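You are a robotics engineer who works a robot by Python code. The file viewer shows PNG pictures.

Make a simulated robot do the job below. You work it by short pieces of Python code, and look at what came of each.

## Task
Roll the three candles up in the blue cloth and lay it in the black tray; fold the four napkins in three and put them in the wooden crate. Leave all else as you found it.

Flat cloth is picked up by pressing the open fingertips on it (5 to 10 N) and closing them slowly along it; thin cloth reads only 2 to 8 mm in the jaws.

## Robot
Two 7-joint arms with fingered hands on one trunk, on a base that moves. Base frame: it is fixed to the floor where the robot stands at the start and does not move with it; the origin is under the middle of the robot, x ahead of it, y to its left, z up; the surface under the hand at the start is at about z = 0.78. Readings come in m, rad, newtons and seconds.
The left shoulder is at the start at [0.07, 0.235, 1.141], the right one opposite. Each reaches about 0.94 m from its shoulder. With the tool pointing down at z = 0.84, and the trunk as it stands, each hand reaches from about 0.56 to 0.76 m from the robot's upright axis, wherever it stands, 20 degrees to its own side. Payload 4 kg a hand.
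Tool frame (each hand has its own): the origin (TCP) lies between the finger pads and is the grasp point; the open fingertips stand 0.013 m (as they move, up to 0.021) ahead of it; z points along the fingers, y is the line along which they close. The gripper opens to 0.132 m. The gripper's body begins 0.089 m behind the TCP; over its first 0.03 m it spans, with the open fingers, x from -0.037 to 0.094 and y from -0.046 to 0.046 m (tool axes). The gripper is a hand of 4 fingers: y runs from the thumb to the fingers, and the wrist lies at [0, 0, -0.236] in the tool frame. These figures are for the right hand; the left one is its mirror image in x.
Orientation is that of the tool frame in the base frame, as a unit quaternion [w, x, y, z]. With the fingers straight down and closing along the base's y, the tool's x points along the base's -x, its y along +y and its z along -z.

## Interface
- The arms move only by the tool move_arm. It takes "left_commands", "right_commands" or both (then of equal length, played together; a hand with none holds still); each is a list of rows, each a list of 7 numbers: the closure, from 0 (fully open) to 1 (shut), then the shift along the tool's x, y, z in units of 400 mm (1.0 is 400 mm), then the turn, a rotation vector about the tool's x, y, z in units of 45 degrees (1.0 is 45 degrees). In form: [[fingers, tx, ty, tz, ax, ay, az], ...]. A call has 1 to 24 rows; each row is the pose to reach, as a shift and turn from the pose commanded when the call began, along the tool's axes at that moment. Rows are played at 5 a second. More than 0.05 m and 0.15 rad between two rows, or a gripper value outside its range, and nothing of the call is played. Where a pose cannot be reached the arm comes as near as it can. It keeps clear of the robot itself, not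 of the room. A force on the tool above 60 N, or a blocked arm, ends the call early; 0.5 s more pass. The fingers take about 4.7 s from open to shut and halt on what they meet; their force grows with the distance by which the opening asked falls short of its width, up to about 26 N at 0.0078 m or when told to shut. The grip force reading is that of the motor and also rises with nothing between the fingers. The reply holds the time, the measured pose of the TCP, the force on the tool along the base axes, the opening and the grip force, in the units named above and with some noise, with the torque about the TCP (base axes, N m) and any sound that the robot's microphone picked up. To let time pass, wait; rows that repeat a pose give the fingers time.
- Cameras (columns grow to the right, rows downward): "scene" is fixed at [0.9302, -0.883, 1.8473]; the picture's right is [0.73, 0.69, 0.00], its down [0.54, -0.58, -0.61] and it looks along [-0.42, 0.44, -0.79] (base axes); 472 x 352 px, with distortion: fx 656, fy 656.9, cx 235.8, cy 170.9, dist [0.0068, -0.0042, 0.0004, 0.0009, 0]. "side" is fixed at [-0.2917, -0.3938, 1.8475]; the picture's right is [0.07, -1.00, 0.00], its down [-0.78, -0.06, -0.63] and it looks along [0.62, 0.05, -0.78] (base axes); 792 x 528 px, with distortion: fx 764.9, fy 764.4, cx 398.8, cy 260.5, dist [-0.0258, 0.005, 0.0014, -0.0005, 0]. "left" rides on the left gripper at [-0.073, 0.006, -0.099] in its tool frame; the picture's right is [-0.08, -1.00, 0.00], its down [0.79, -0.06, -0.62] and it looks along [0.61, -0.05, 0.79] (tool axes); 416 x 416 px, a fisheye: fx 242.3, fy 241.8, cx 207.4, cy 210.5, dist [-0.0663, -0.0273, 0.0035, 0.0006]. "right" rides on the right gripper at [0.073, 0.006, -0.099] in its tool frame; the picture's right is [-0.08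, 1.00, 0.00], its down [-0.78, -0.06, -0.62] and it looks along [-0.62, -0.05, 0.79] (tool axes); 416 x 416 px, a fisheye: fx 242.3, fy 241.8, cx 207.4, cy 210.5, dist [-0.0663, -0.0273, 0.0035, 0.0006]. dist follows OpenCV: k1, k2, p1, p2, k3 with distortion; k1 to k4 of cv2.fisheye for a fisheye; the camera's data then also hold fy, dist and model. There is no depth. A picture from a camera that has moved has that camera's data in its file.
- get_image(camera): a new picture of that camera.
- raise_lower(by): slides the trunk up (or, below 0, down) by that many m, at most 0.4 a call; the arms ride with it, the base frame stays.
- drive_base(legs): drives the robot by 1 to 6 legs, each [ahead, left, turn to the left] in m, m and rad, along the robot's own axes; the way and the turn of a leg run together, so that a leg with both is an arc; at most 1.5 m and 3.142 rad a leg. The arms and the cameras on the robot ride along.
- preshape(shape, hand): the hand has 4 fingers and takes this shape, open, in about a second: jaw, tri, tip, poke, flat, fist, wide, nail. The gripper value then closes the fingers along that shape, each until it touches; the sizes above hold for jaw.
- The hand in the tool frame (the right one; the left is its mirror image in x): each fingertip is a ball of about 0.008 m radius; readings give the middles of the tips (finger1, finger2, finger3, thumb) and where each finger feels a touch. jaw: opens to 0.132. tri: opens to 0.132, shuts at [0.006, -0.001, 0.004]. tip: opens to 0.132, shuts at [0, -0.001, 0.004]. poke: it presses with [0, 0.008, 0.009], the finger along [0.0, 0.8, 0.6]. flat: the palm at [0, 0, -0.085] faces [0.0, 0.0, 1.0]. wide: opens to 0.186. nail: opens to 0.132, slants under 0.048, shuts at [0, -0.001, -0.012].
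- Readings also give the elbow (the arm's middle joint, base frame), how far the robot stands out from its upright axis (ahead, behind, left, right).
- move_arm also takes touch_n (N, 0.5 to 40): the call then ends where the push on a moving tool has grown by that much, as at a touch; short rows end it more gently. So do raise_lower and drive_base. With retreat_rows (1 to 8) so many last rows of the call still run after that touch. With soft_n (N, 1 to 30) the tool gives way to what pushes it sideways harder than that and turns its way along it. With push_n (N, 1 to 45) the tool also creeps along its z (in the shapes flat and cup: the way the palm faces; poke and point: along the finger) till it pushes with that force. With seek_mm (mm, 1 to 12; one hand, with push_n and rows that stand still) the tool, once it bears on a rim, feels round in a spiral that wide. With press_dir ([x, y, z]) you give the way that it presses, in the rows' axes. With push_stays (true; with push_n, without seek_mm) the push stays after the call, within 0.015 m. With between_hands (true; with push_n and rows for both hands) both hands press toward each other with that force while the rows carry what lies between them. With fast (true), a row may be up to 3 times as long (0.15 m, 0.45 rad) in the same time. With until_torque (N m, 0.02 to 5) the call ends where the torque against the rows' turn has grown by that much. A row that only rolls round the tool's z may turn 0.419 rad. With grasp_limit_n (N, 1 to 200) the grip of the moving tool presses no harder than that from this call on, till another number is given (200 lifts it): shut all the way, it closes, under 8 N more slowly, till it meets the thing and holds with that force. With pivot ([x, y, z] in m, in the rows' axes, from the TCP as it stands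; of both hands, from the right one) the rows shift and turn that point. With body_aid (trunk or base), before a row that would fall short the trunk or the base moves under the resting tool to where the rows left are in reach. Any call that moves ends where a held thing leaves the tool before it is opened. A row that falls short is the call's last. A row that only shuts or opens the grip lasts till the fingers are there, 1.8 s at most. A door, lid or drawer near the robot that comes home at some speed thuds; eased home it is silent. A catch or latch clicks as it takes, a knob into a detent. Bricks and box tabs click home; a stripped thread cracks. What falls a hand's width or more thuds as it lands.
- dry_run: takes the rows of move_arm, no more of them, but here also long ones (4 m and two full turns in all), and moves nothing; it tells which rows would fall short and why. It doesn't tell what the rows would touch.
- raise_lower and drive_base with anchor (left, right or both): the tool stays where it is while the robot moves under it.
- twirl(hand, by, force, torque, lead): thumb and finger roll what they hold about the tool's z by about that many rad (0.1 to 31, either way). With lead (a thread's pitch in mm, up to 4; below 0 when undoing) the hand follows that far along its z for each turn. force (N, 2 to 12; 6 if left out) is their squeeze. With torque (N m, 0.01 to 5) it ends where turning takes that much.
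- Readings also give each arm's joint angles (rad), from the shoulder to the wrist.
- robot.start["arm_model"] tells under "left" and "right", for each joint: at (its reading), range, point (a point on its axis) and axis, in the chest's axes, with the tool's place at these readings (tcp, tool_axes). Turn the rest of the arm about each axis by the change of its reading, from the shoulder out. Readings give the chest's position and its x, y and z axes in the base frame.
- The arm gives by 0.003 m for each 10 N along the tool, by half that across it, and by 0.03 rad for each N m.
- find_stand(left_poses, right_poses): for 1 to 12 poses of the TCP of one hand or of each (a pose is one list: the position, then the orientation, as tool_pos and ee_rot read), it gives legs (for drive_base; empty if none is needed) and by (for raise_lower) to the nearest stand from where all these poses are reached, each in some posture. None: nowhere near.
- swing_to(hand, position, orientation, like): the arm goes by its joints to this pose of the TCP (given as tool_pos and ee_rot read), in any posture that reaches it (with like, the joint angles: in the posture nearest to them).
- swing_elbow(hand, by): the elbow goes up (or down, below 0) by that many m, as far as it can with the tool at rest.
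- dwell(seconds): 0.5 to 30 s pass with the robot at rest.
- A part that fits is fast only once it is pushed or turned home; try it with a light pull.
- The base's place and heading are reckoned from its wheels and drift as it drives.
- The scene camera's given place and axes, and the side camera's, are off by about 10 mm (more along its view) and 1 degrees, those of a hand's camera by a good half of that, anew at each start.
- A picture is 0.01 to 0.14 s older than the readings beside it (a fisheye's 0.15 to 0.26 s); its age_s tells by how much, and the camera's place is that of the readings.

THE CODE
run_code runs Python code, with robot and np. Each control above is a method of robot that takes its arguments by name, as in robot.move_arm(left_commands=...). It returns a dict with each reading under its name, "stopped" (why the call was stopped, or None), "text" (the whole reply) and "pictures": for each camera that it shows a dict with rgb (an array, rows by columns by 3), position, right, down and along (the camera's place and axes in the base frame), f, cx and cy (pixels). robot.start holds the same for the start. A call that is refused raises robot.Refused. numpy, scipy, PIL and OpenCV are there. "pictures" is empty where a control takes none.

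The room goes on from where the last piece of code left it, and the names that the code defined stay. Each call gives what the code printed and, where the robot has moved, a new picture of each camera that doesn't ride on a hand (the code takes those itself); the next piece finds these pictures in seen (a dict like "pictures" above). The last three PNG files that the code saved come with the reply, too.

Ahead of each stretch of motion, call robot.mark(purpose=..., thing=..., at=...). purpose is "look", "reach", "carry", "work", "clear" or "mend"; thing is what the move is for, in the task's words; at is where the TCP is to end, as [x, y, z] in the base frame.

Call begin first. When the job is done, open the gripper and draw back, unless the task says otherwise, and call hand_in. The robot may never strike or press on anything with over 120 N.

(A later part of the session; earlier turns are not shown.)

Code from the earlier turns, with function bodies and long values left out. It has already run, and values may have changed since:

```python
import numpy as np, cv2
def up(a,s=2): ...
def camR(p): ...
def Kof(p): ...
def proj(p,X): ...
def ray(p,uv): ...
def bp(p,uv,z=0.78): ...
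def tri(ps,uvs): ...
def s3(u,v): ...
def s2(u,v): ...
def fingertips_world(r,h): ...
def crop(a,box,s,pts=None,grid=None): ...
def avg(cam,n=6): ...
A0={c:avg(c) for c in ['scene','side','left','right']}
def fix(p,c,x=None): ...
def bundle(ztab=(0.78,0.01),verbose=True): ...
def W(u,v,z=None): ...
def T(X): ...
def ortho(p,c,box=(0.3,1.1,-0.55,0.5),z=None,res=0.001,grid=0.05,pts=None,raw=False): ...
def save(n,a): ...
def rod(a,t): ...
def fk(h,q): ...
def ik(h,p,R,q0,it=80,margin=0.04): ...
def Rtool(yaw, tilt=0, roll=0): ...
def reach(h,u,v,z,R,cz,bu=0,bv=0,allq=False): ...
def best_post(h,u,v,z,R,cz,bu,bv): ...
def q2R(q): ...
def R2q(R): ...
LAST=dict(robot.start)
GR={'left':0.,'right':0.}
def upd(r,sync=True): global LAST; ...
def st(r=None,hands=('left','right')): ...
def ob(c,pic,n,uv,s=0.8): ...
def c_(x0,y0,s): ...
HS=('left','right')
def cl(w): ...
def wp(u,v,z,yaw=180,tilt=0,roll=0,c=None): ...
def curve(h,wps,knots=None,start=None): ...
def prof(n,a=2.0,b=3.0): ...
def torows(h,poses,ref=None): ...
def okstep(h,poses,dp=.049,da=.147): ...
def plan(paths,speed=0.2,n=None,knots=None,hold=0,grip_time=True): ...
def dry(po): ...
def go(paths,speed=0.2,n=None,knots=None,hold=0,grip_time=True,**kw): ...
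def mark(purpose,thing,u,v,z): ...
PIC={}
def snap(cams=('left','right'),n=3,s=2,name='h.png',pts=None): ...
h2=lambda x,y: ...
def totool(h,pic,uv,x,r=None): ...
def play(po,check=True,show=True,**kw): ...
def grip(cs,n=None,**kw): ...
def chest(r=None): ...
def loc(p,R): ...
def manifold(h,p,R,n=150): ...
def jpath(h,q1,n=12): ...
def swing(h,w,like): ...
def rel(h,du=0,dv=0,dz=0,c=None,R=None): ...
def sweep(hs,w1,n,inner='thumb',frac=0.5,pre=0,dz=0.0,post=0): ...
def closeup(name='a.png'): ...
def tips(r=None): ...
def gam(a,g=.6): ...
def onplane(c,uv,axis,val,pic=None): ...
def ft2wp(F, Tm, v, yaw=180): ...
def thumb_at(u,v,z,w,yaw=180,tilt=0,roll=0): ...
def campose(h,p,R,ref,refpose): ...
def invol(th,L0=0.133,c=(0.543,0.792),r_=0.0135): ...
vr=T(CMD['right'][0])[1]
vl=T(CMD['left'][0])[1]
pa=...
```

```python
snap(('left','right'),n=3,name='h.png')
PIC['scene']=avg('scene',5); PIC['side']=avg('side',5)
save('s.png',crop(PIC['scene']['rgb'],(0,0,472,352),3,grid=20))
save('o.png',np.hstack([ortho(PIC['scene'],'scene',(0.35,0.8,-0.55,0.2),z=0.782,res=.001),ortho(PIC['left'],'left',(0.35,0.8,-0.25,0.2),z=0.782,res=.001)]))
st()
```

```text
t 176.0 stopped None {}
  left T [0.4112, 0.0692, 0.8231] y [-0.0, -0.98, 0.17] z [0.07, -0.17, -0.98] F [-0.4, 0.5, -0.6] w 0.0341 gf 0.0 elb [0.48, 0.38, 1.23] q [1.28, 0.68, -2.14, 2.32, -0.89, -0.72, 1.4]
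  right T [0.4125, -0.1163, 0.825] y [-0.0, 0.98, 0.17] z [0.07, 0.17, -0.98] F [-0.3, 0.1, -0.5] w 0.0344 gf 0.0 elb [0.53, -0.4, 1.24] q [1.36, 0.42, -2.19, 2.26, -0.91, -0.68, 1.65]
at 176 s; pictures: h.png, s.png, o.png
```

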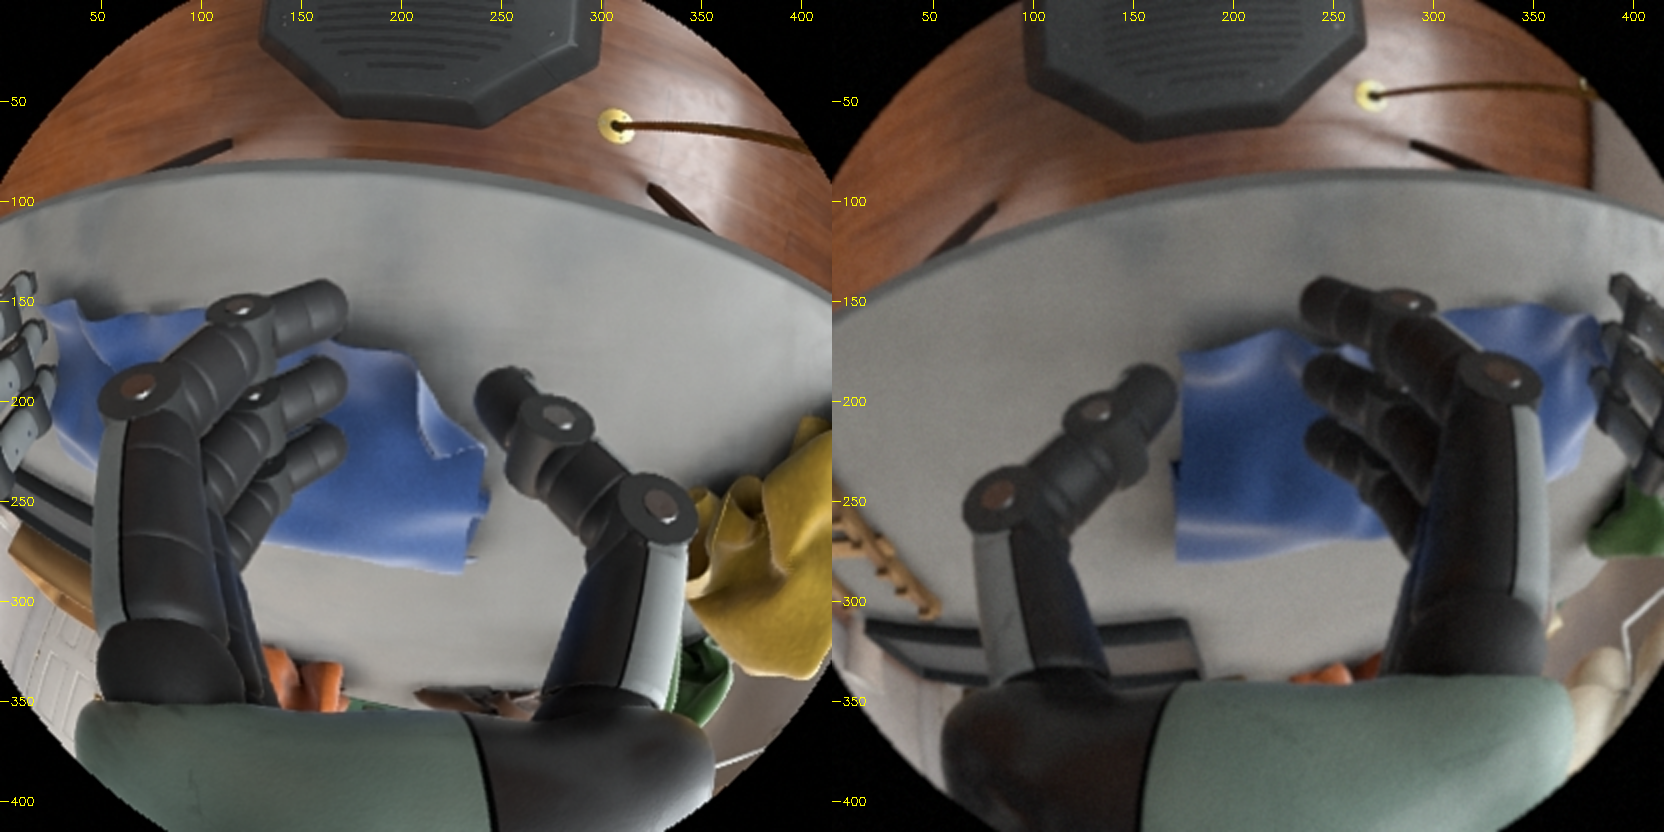

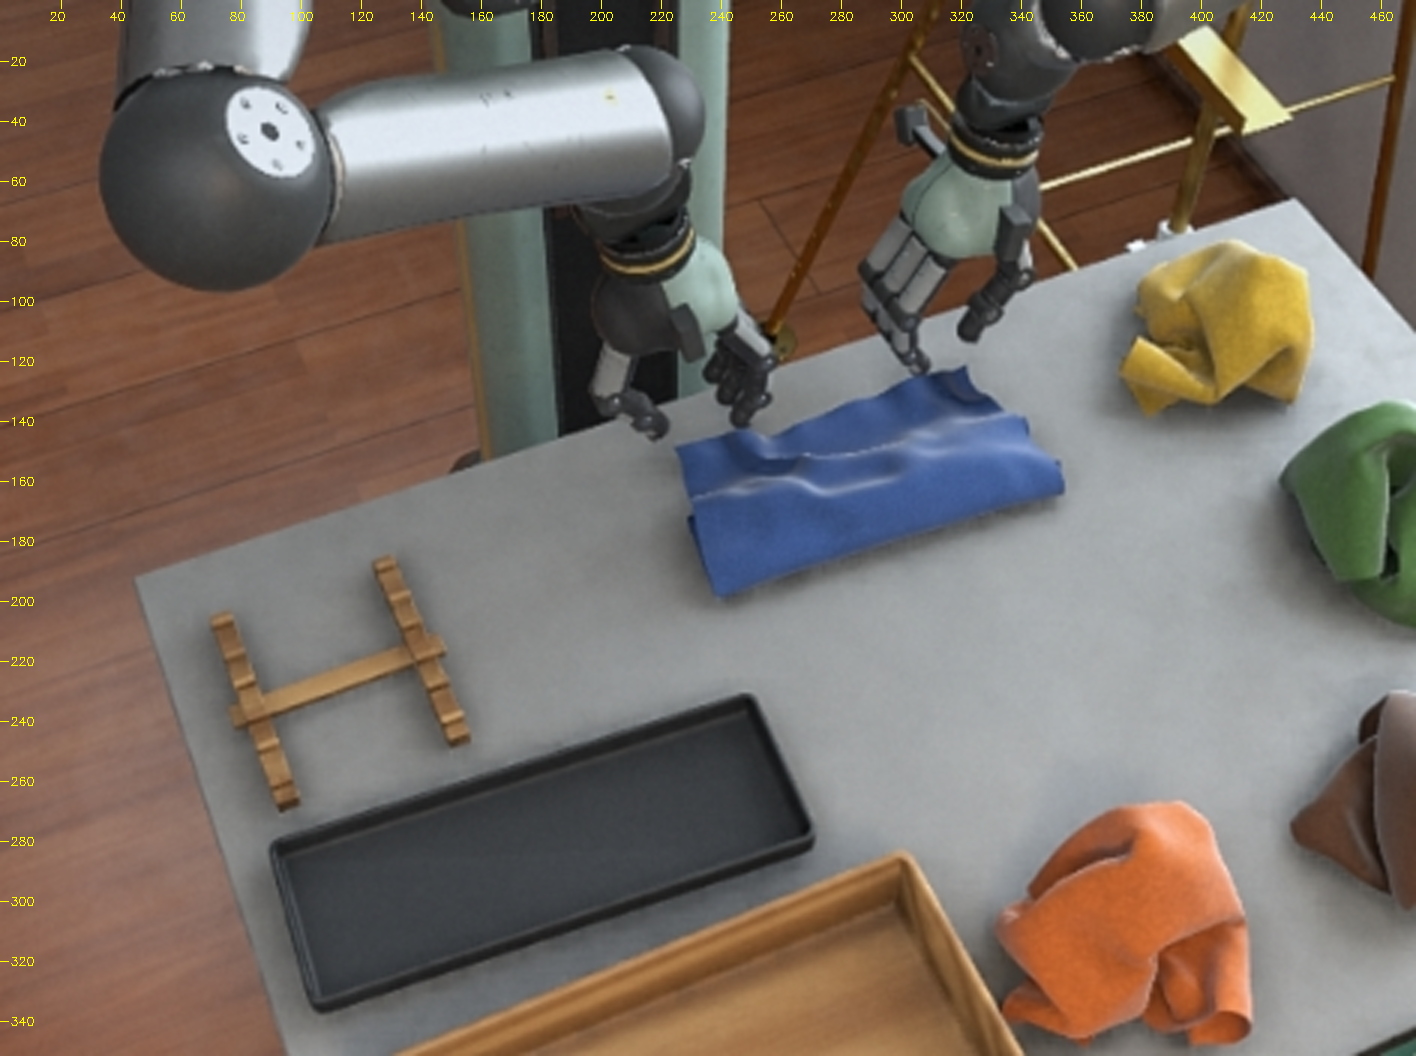

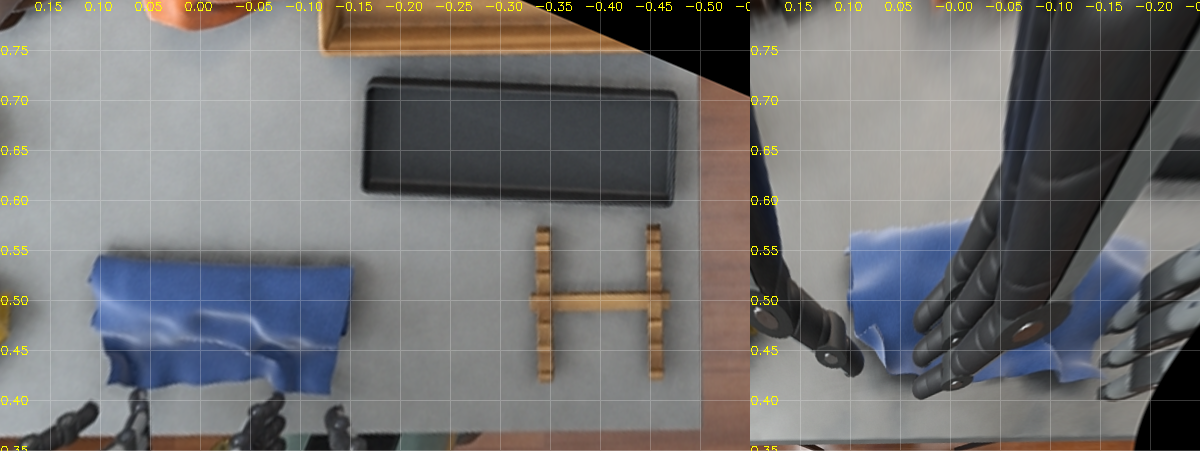

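```python
PIC['scene']=avg('scene',10); PIC['side']=avg('side',10)
save('s.png',crop(PIC['side']['rgb'],(0,0,792,528),2,grid=40))
save('a.png',np.hstack([crop(PIC['scene']['rgb'],(352,60,472,220),6,grid=20),crop(PIC['scene']['rgb'],(322,192,472,352),6,grid=20)]))
save('o.png',np.hstack([ortho(PIC['scene'],'scene',(0.35,1.0,-0.15,0.45),z=0.80,res=.0008),ortho(A0['side'] if isinstance(A0,dict) and 'side' in A0 else PIC['side'],'side',(0.35,1.0,-0.15,0.45),z=0.80,res=.0008)]))
print(type(A0), A0.keys() if isinstance(A0,dict) else '')
```

```text
<class 'dict'> dict_keys(['scene', 'side', 'left', 'right'])
at 176 s; pictures: s.png, a.png, o.png
```

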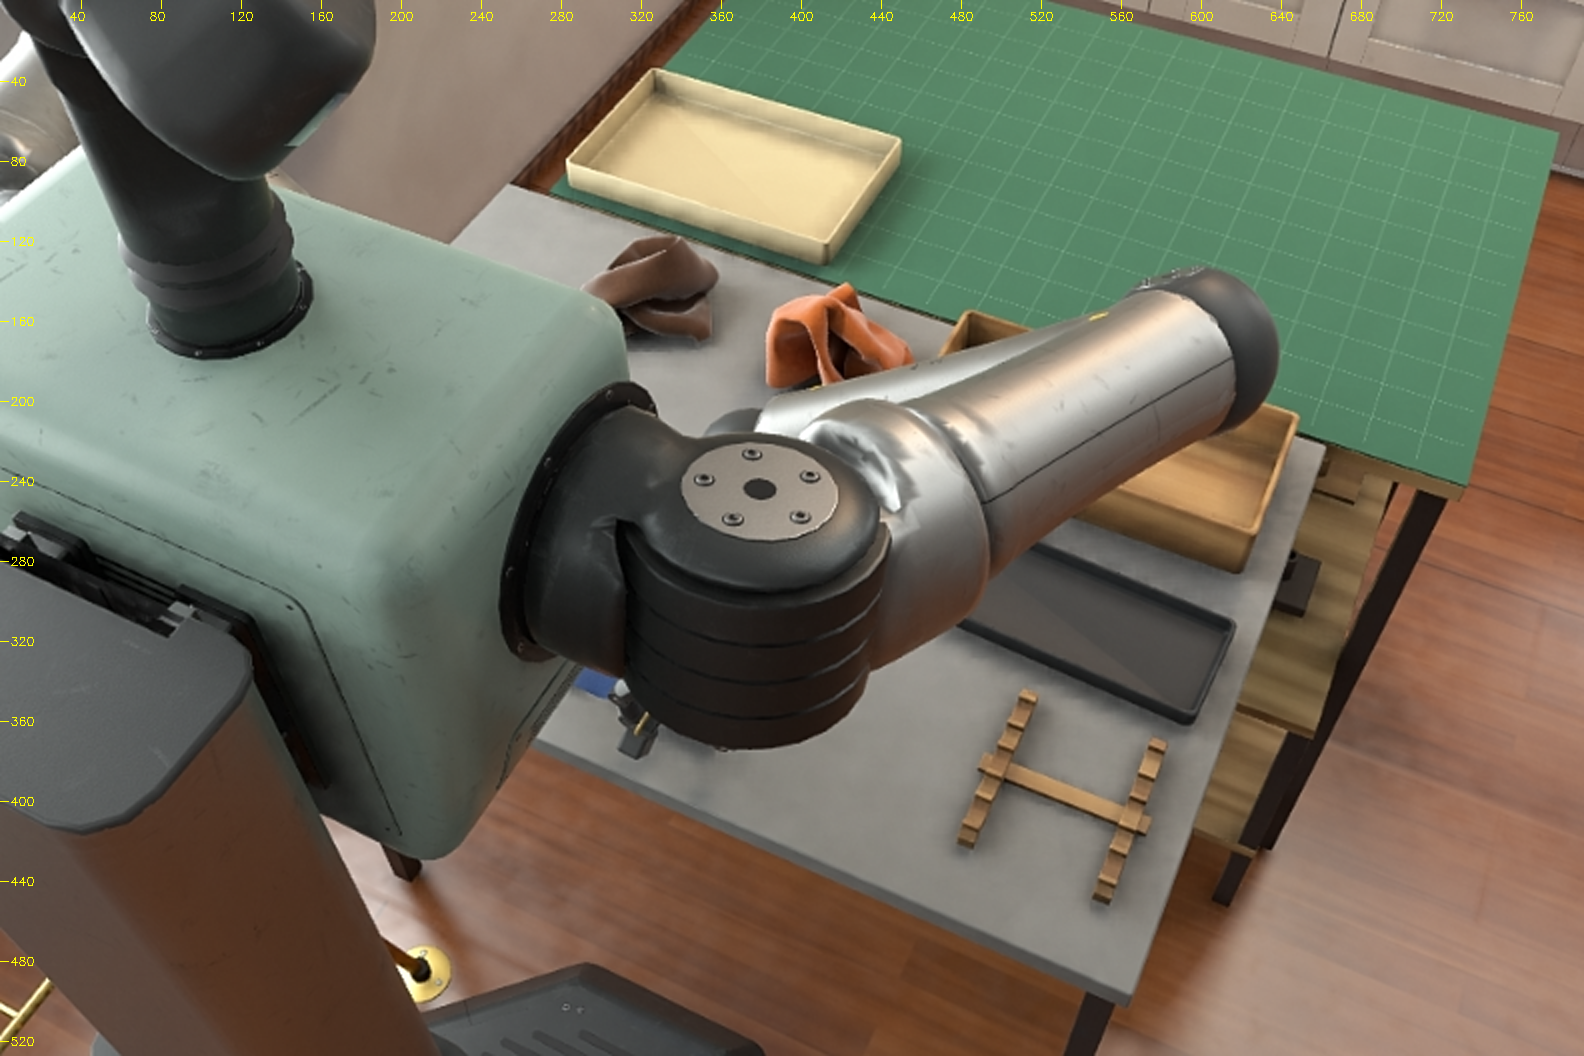

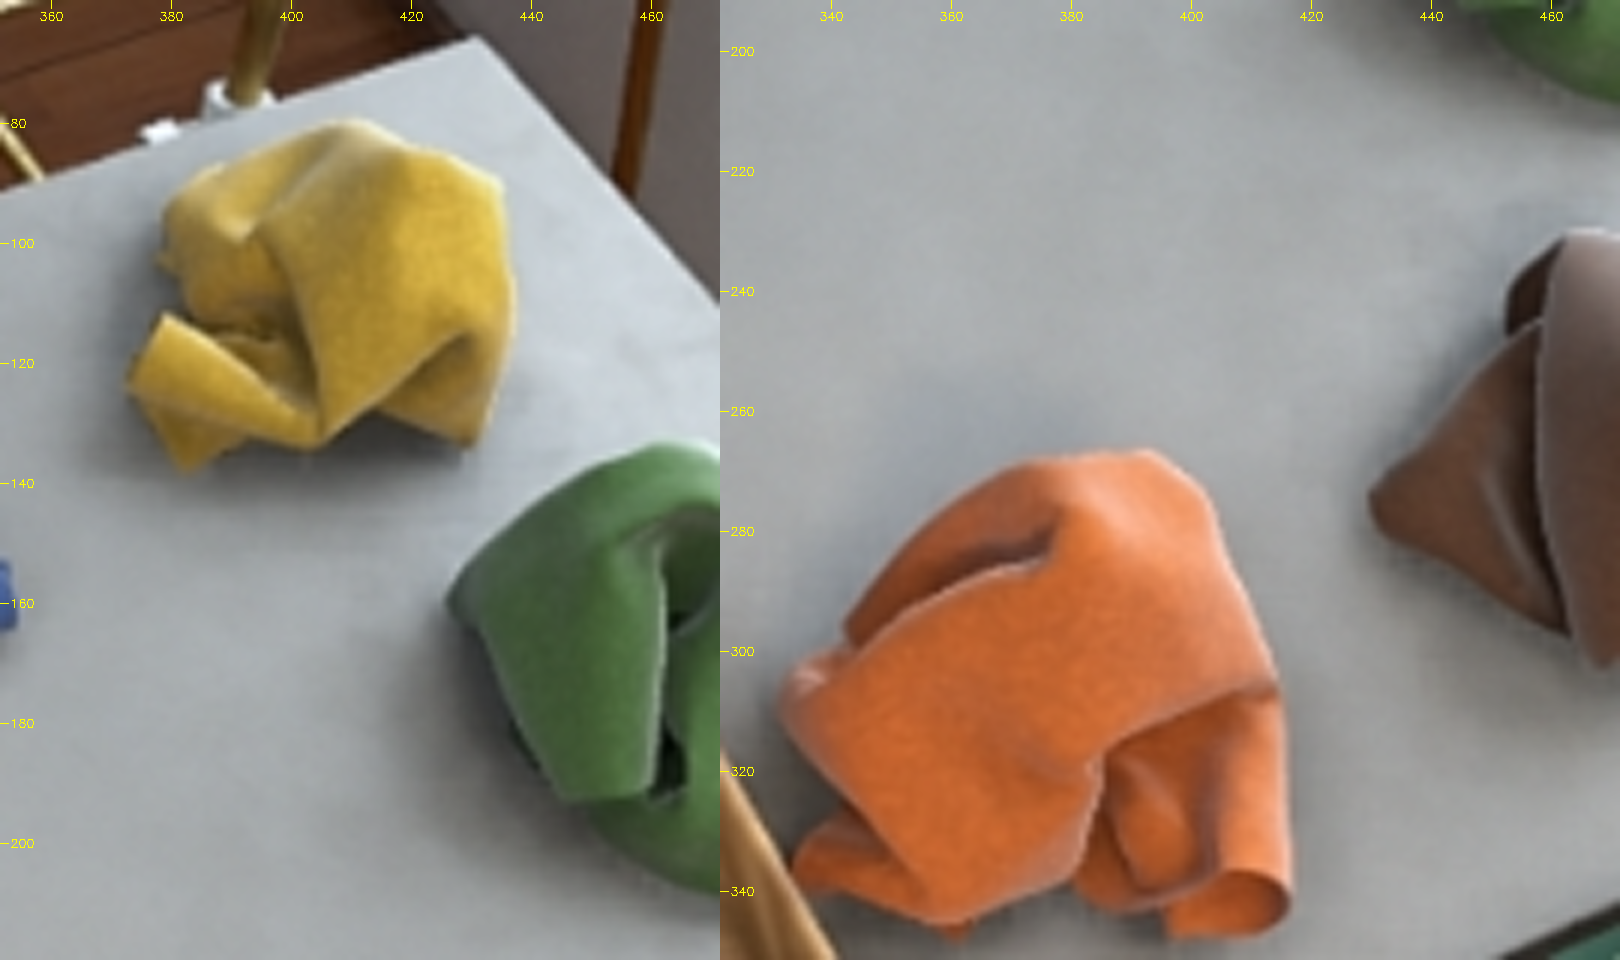

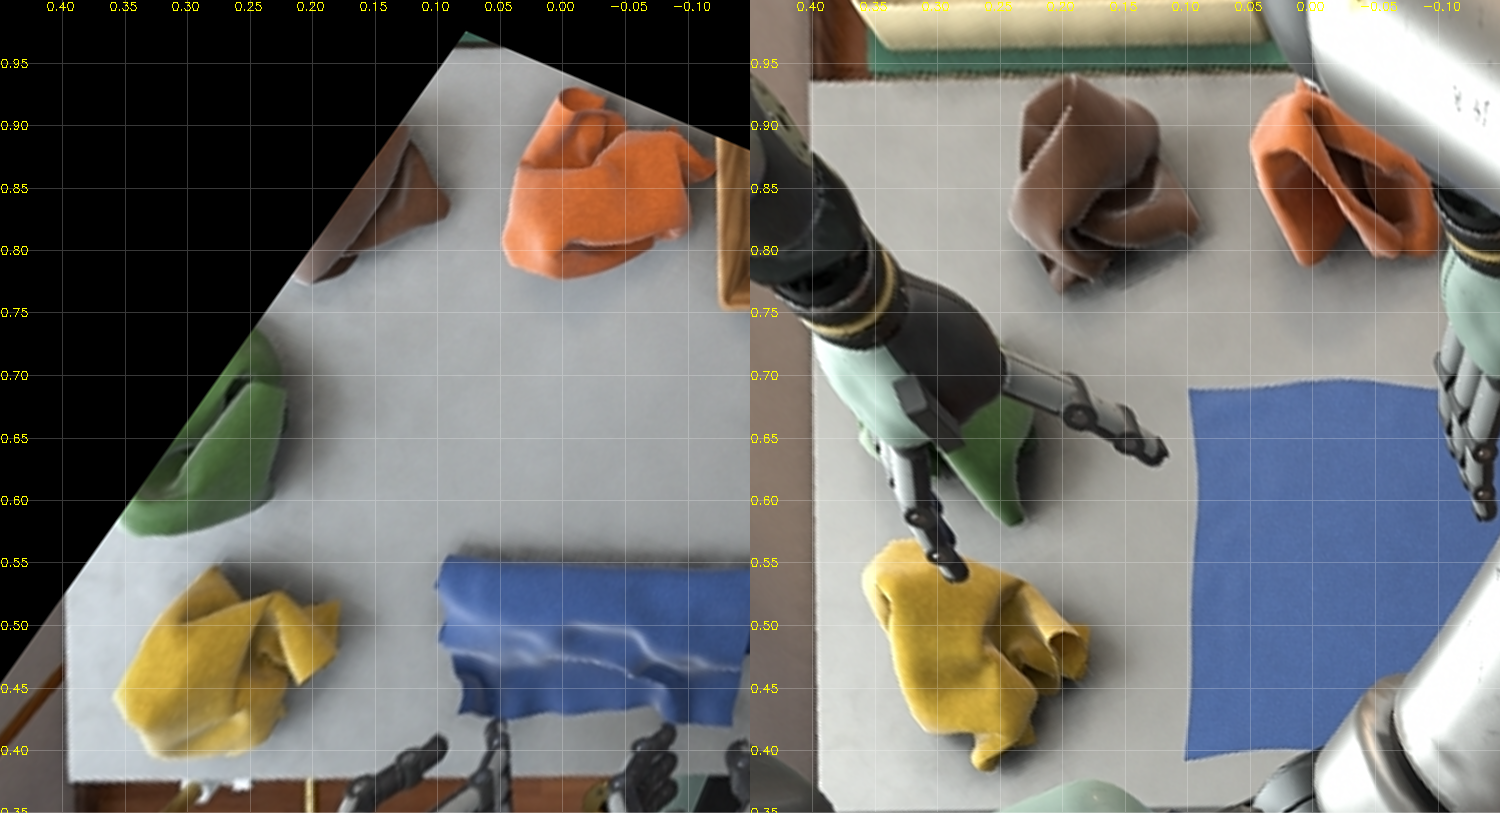

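```python
mark('reach','blue cloth roll',0.515,-0.022,0.85)
r=go({'right':[wp(0.46,-0.08,0.855,130,-5,c=cl(.058)),wp(0.515,-0.022,0.85,180,0,c=cl(.082))],
      'left':[wp(0.42,0.12,0.875,270,-5,c=cl(.04)),wp(0.45,0.19,0.90,270,0,c=cl(.0455))]},speed=.15,grasp_limit_n=10)
snap(n=3)
tips()
```

```text
rows 20
t 180.5 stopped None {}
  right T [0.515, -0.0222, 0.8482] y [-1.0, -0.0, 0.0] z [-0.0, -0.0, -1.0] F [-0.5, -0.0, 0.0] w 0.0812 gf 0.1 elb [0.56, -0.25, 1.32] q [1.61, -0.03, -2.18, 1.82, -0.97, -0.1, 0.23]
  left T [0.4499, 0.1907, 0.8965] y [-0.0, -1.0, 0.0] z [0.0, -0.0, -1.0] F [-0.6, -0.2, -0.2] w 0.0431 gf 0.1 elb [0.44, 0.45, 1.32] q [1.59, 0.95, -2.13, 2.41, -1.18, -0.39, 1.38]
   tips left [[0.4267, 0.8913], [0.4503, 0.8904], [0.4717, 0.8914], [0.4506, 0.8924]]
   tips right [[0.4665, 0.8428], [0.4678, 0.8422], [0.4675, 0.8421], [0.5652, 0.8436]]
at 180 s; pictures: scene, side, h.png
```

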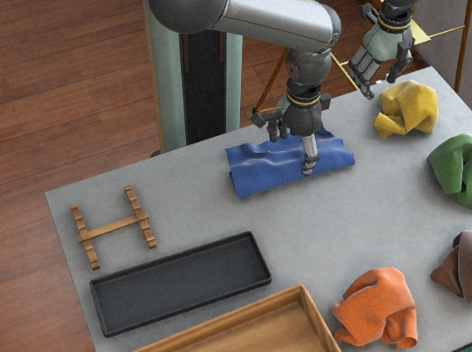

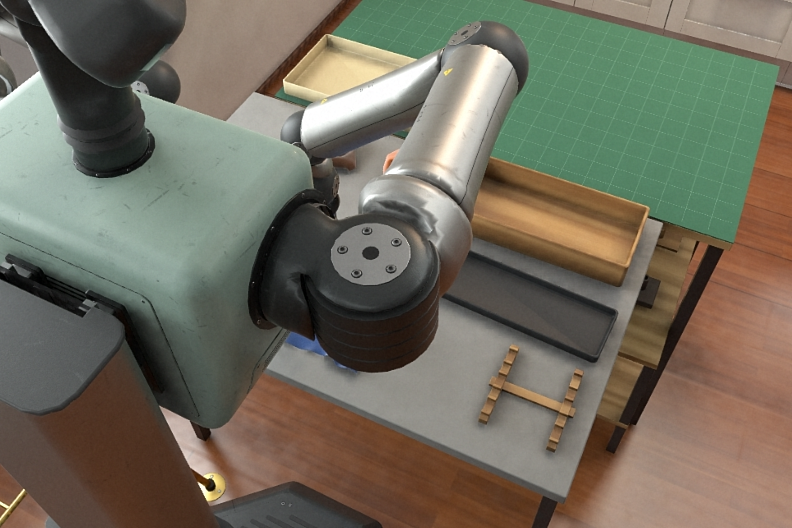

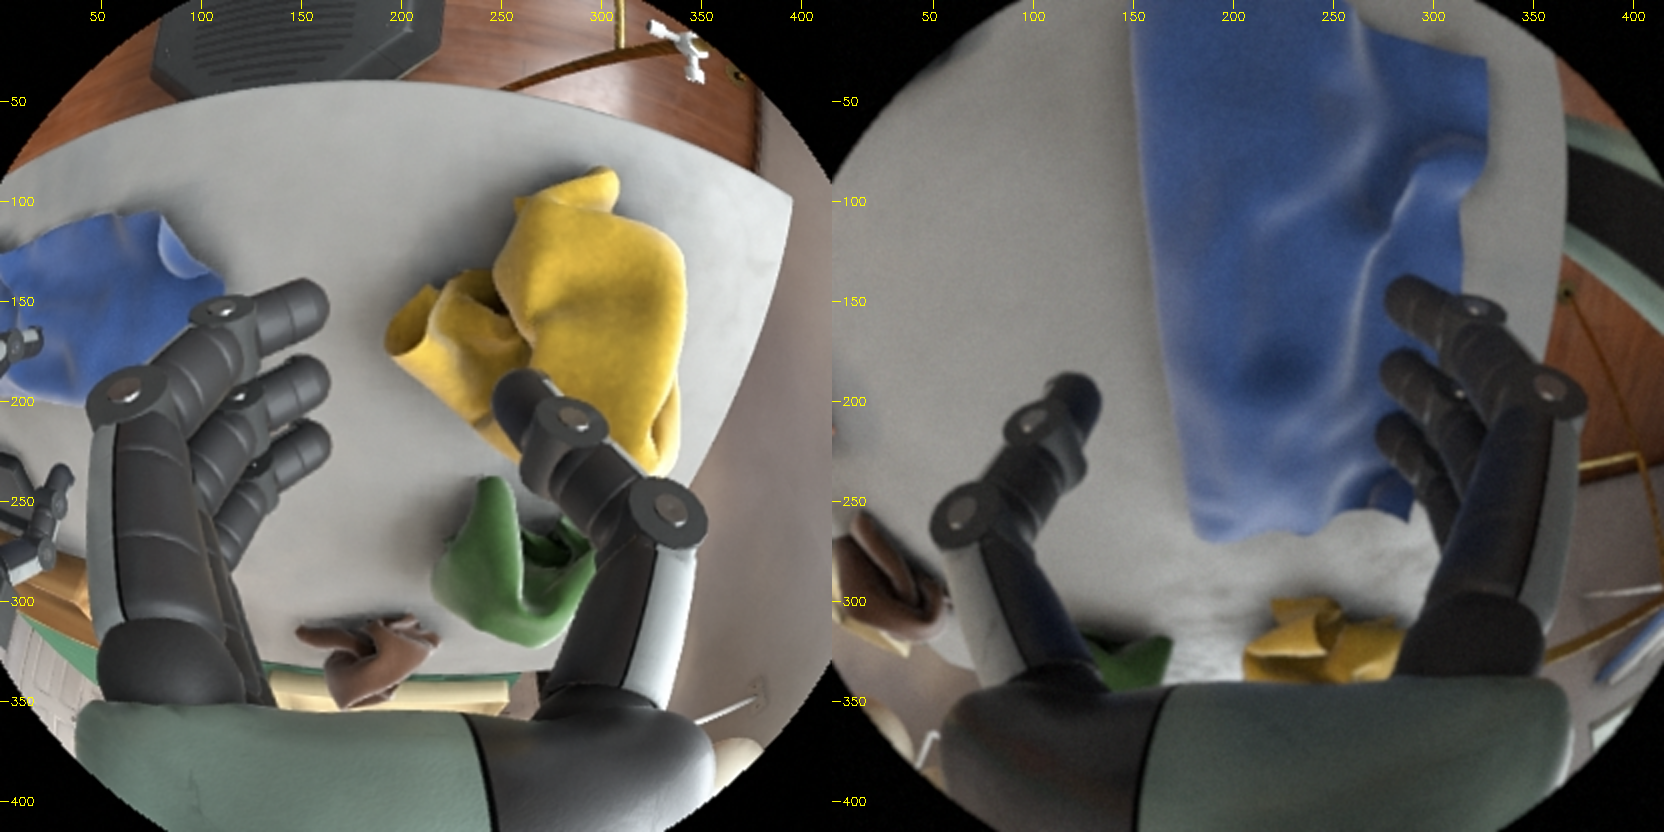

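```python
LEFTHOV=PIC['left']; RIGHTHOV=PIC['right']
im=np.hstack([ortho(PIC['right'],'right',(0.39,0.60,-0.17,0.13),z=z,res=.0004,grid=.02) for z in (0.785,0.800)])
save('o.png',gam(im,0.7) if True else im)
```

```text
at 180 s; pictures: o.png
```

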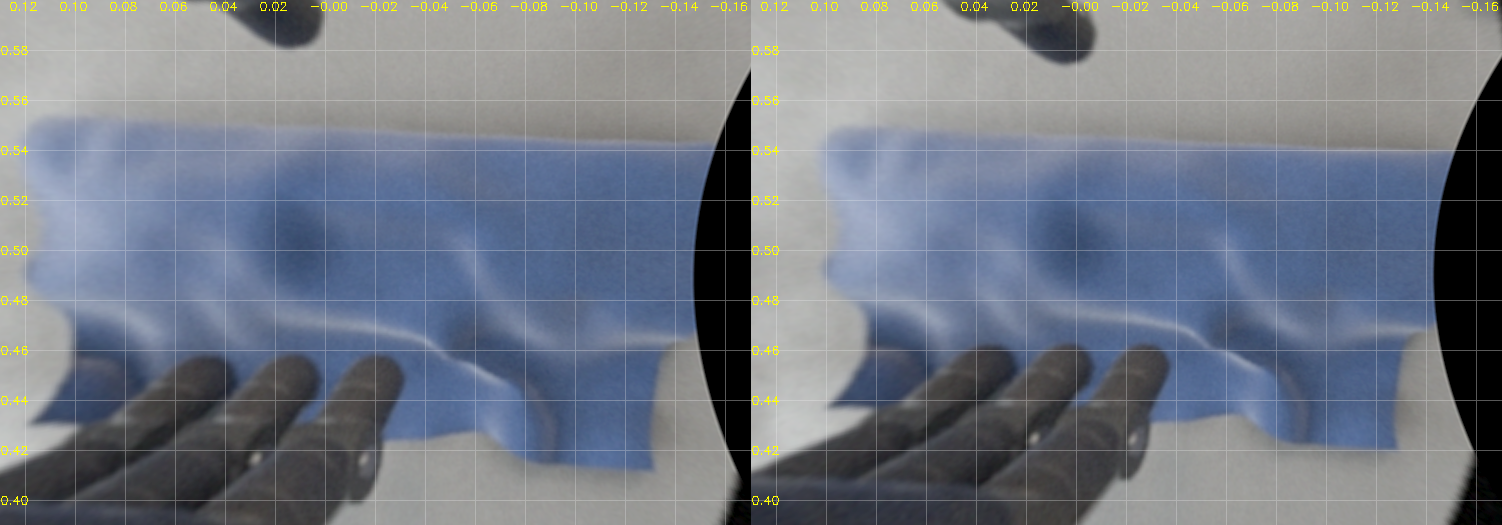

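```python
mark('reach','blue cloth roll',0.508,-0.022,0.796)
r=go({'right':[wp(0.508,-0.022,0.825,178),wp(0.508,-0.022,0.7965,178)]},speed=.05,touch_n=6)
tips()
mark('work','blue cloth roll',0.504,-0.022,0.796)
r=play(sweep(['right'],0.056,6,inner='finger',frac=.15,post=3),grasp_limit_n=9)
tips(); closeup()
```

```text
rows 8
t 183.0 stopped None {}
  right T [0.5083, -0.022, 0.7954] y [-1.0, 0.03, 0.0] z [0.0, 0.0, -1.0] F [0.0, 0.0, 1.8] w 0.0812 gf 0.1 elb [0.56, -0.25, 1.27] q [1.47, -0.04, -2.21, 1.72, -0.96, -0.19, 0.19]
   tips left [[0.4266, 0.8913], [0.4502, 0.8904], [0.4716, 0.8914], [0.4505, 0.8924]]
   tips right [[0.459, 0.7898], [0.4611, 0.7892], [0.4615, 0.7892], [0.5584, 0.791]]
rows 9
t 185.4 stopped None {}
  right T [0.5044, -0.0221, 0.7955] y [-1.0, 0.03, 0.0] z [0.0, 0.0, -1.0] F [0.5, 0.2, 2.0] w 0.0614 gf 8.9 elb [0.56, -0.25, 1.27] q [1.47, -0.04, -2.21, 1.73, -0.96, -0.2, 0.2]
   tips left [[0.4266, 0.8913], [0.4502, 0.8904], [0.4716, 0.8914], [0.4504, 0.8924]]
   tips right [[0.4652, 0.7904], [0.4654, 0.7905], [0.4678, 0.7907], [0.5454, 0.7918]]
at 185 s; pictures: scene, side, a.png
```

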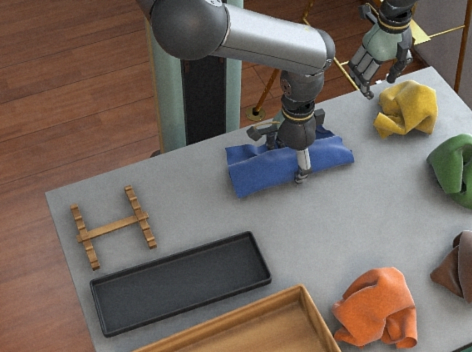

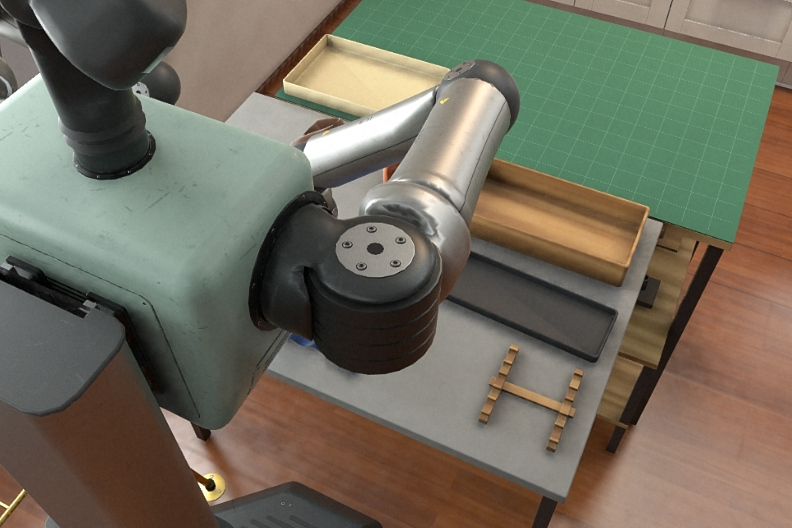

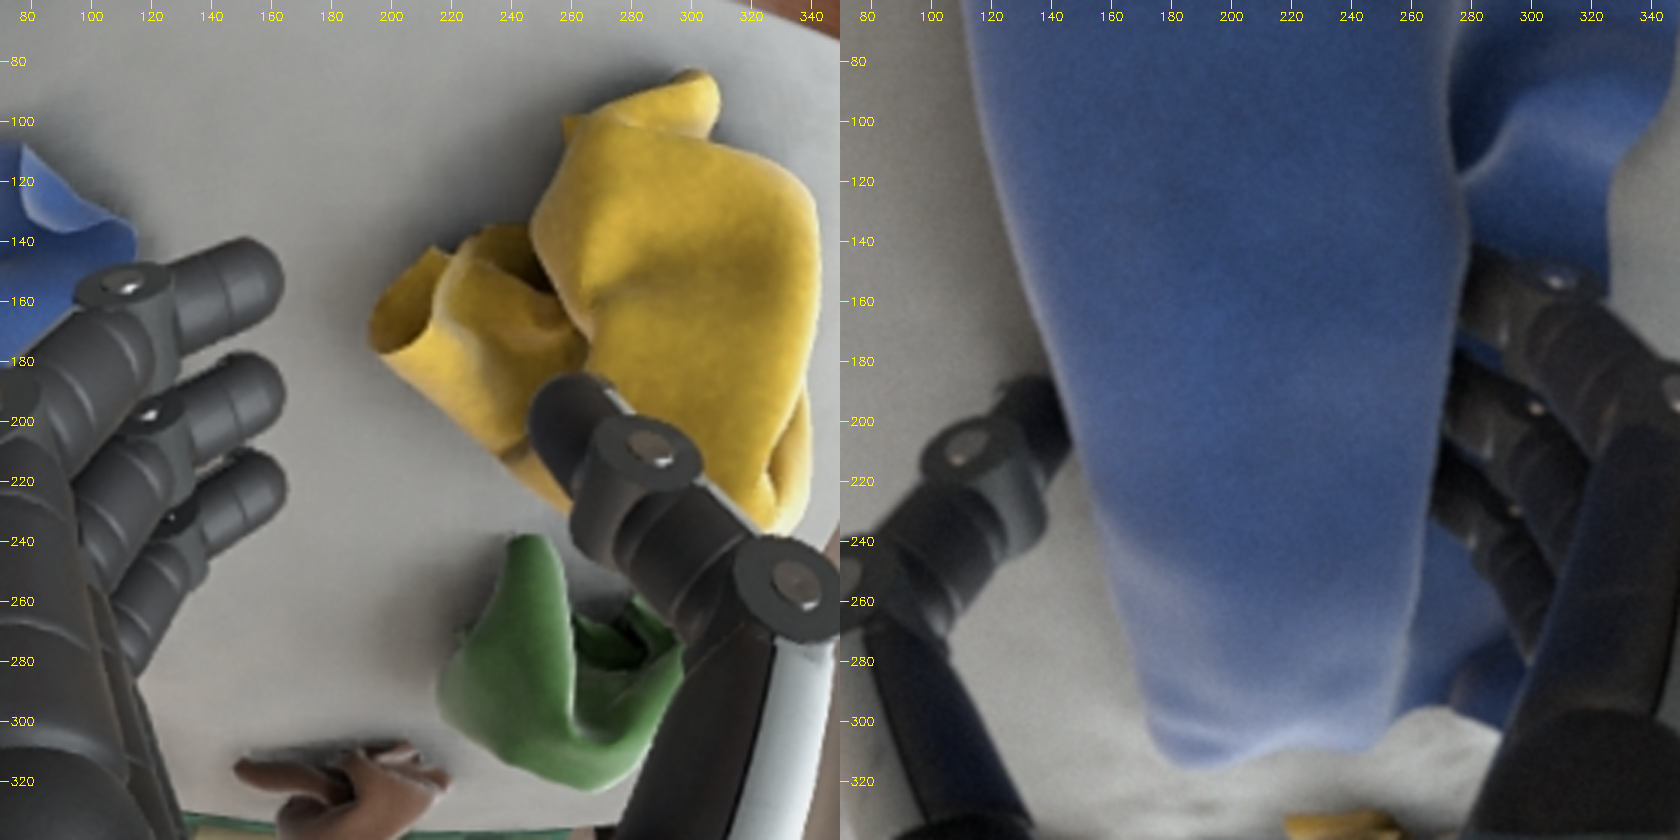

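```python
mark('carry','blue cloth roll',0.665,-0.32,0.80)
c=cl(.035)
po={'right':[rel('right',c=cl(.048)),rel('right',c=c)]+[rel('right',dz=d,c=c) for d in (.002,.006,.012,.019,.026,.032,.036)]}
r=play(po,grasp_limit_n=9)
tips(); closeup()
```

```text
>> ['stopped in row 9 (right hand): the held thing left the tool; the commanded pose is now the measured one']
rows 9
t 187.5 stopped stopped in row 9 (right hand): the held thing left the tool; the commanded pose is now the measured one {}
  right T [0.5033, -0.0216, 0.8296] y [-1.0, 0.03, 0.0] z [0.0, 0.0, -1.0] F [-0.1, 0.1, -0.2] w 0.0347 gf 0.0 elb [0.56, -0.25, 1.3] q [1.53, -0.02, -2.15, 1.81, -1.01, -0.17, 0.25]
   tips left [[0.4265, 0.8913], [0.4501, 0.8904], [0.4715, 0.8914], [0.4504, 0.8924]]
   tips right [[0.4768, 0.8243], [0.4765, 0.8245], [0.4772, 0.8242], [0.5287, 0.8274]]
at 188 s; pictures: scene, side, a.png
```

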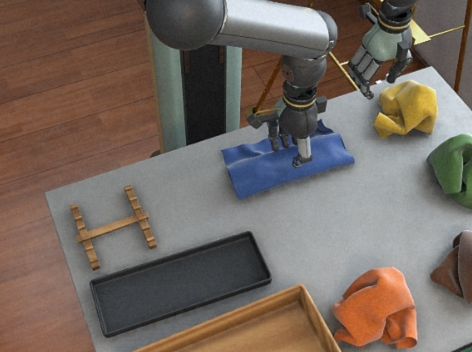

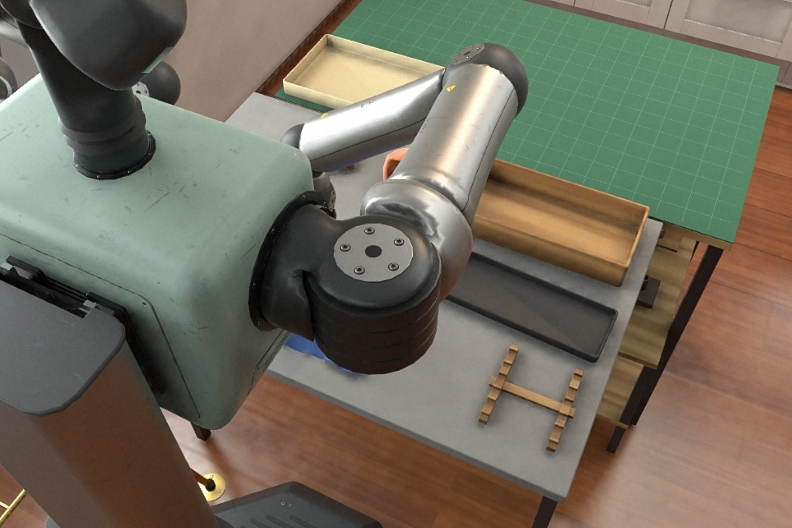

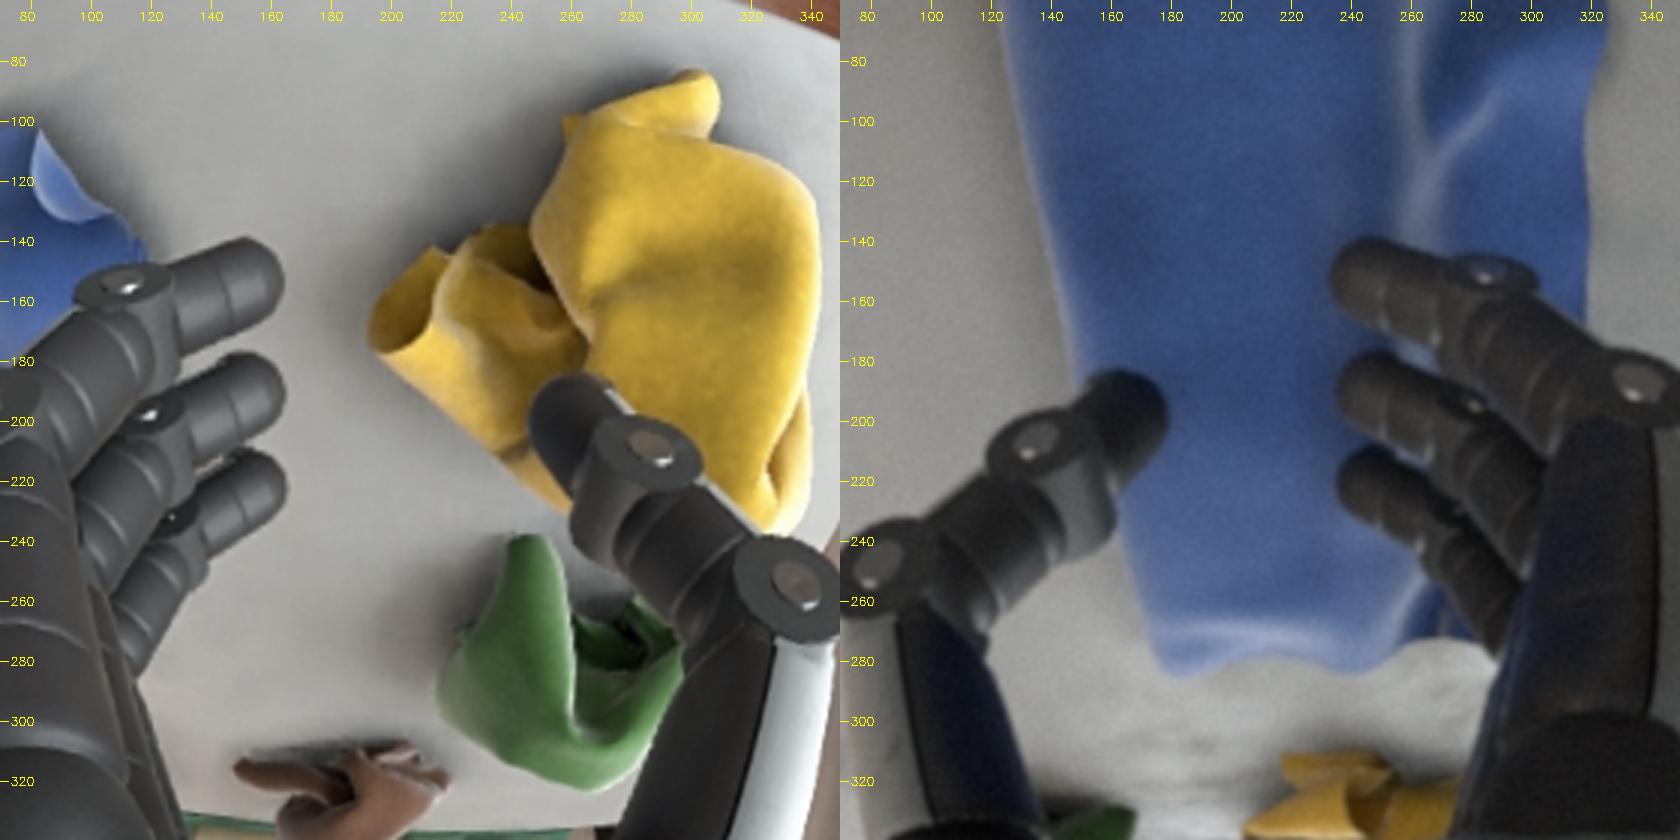

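```python
GR['right']=cl(LAST['right_grip_width'])
PIC['scene']=avg('scene',8)
save('s.png',crop(PIC['scene']['rgb'],(200,100,380,220),7,grid=20))
im=np.hstack([ortho(PIC['right'],'right',(0.39,0.60,-0.17,0.13),z=z,res=.0004,grid=.02) for z in (0.785,0.800)])
save('o.png',gam(im,0.7))
snap(n=3)
print(LAST['text'])
```

```text
time_s: 187.5
left_tool_pos: [0.4884, 0.0084, 0.8965]
left_ee_rot: [0.002, 0.981, -0.192, 0.0]
left_contact_force: [-0.5, 0.0, -0.5]
left_moment: [0.01, -0.09, 0.0]
left_grip_width: 0.0431
left_finger_force: 0.0
left_shape: jaw
left_fingertips: [[-0.0231, 0.0296, 0.0053], [0.0005, 0.0299, 0.0062], [0.0219, 0.03, 0.0052], [0.0006, -0.0325, 0.004]]
left_joint angles: [1.597, 0.948, -2.129, 2.414, -1.18, -0.386, 1.382]
left_elbow: [0.574, 0.2559, 1.3181]
right_tool_pos: [0.4586, -0.2086, 0.8296]
right_ee_rot: [0.0, -0.546, 0.838, 0.0]
right_contact_force: [-0.1, 0.1, -0.2]
right_moment: [-0.03, -0.04, -0.01]
right_grip_width: 0.0347
right_finger_force: 0.0
right_shape: jaw
right_fingertips: [[0.0232, 0.0258, 0.0053], [-0.0003, 0.0269, 0.0051], [-0.0226, 0.0269, 0.0054], [-0.0004, -0.0254, 0.0022]]
right_joint angles: [1.532, -0.017, -2.155, 1.808, -1.007, -0.171, 0.251]
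right_elbow: [0.4229, -0.4439, 1.2971]
right joints allow a turn about the tool's z of: [2.967, -3.491]
trunk travel left (down, up): [-0.807, 0.133]
robot x, y, heading: [0.114, -0.1031, -0.381]
stands out: [0.48, 0.29, 0.58, 0.3]
chest position: [0.1179, -0.0996, 1.328]
chest axes: [[0.9276, -0.3736, -0.0031], [0.3736, 0.9276, -0.0014], [0.0034, 0.0001, 1.0]]
stopped in row 9 (right hand): the held thing left the tool; the commanded pose is now the measured one
at 188 s; pictures: s.png, o.png, h.png
```

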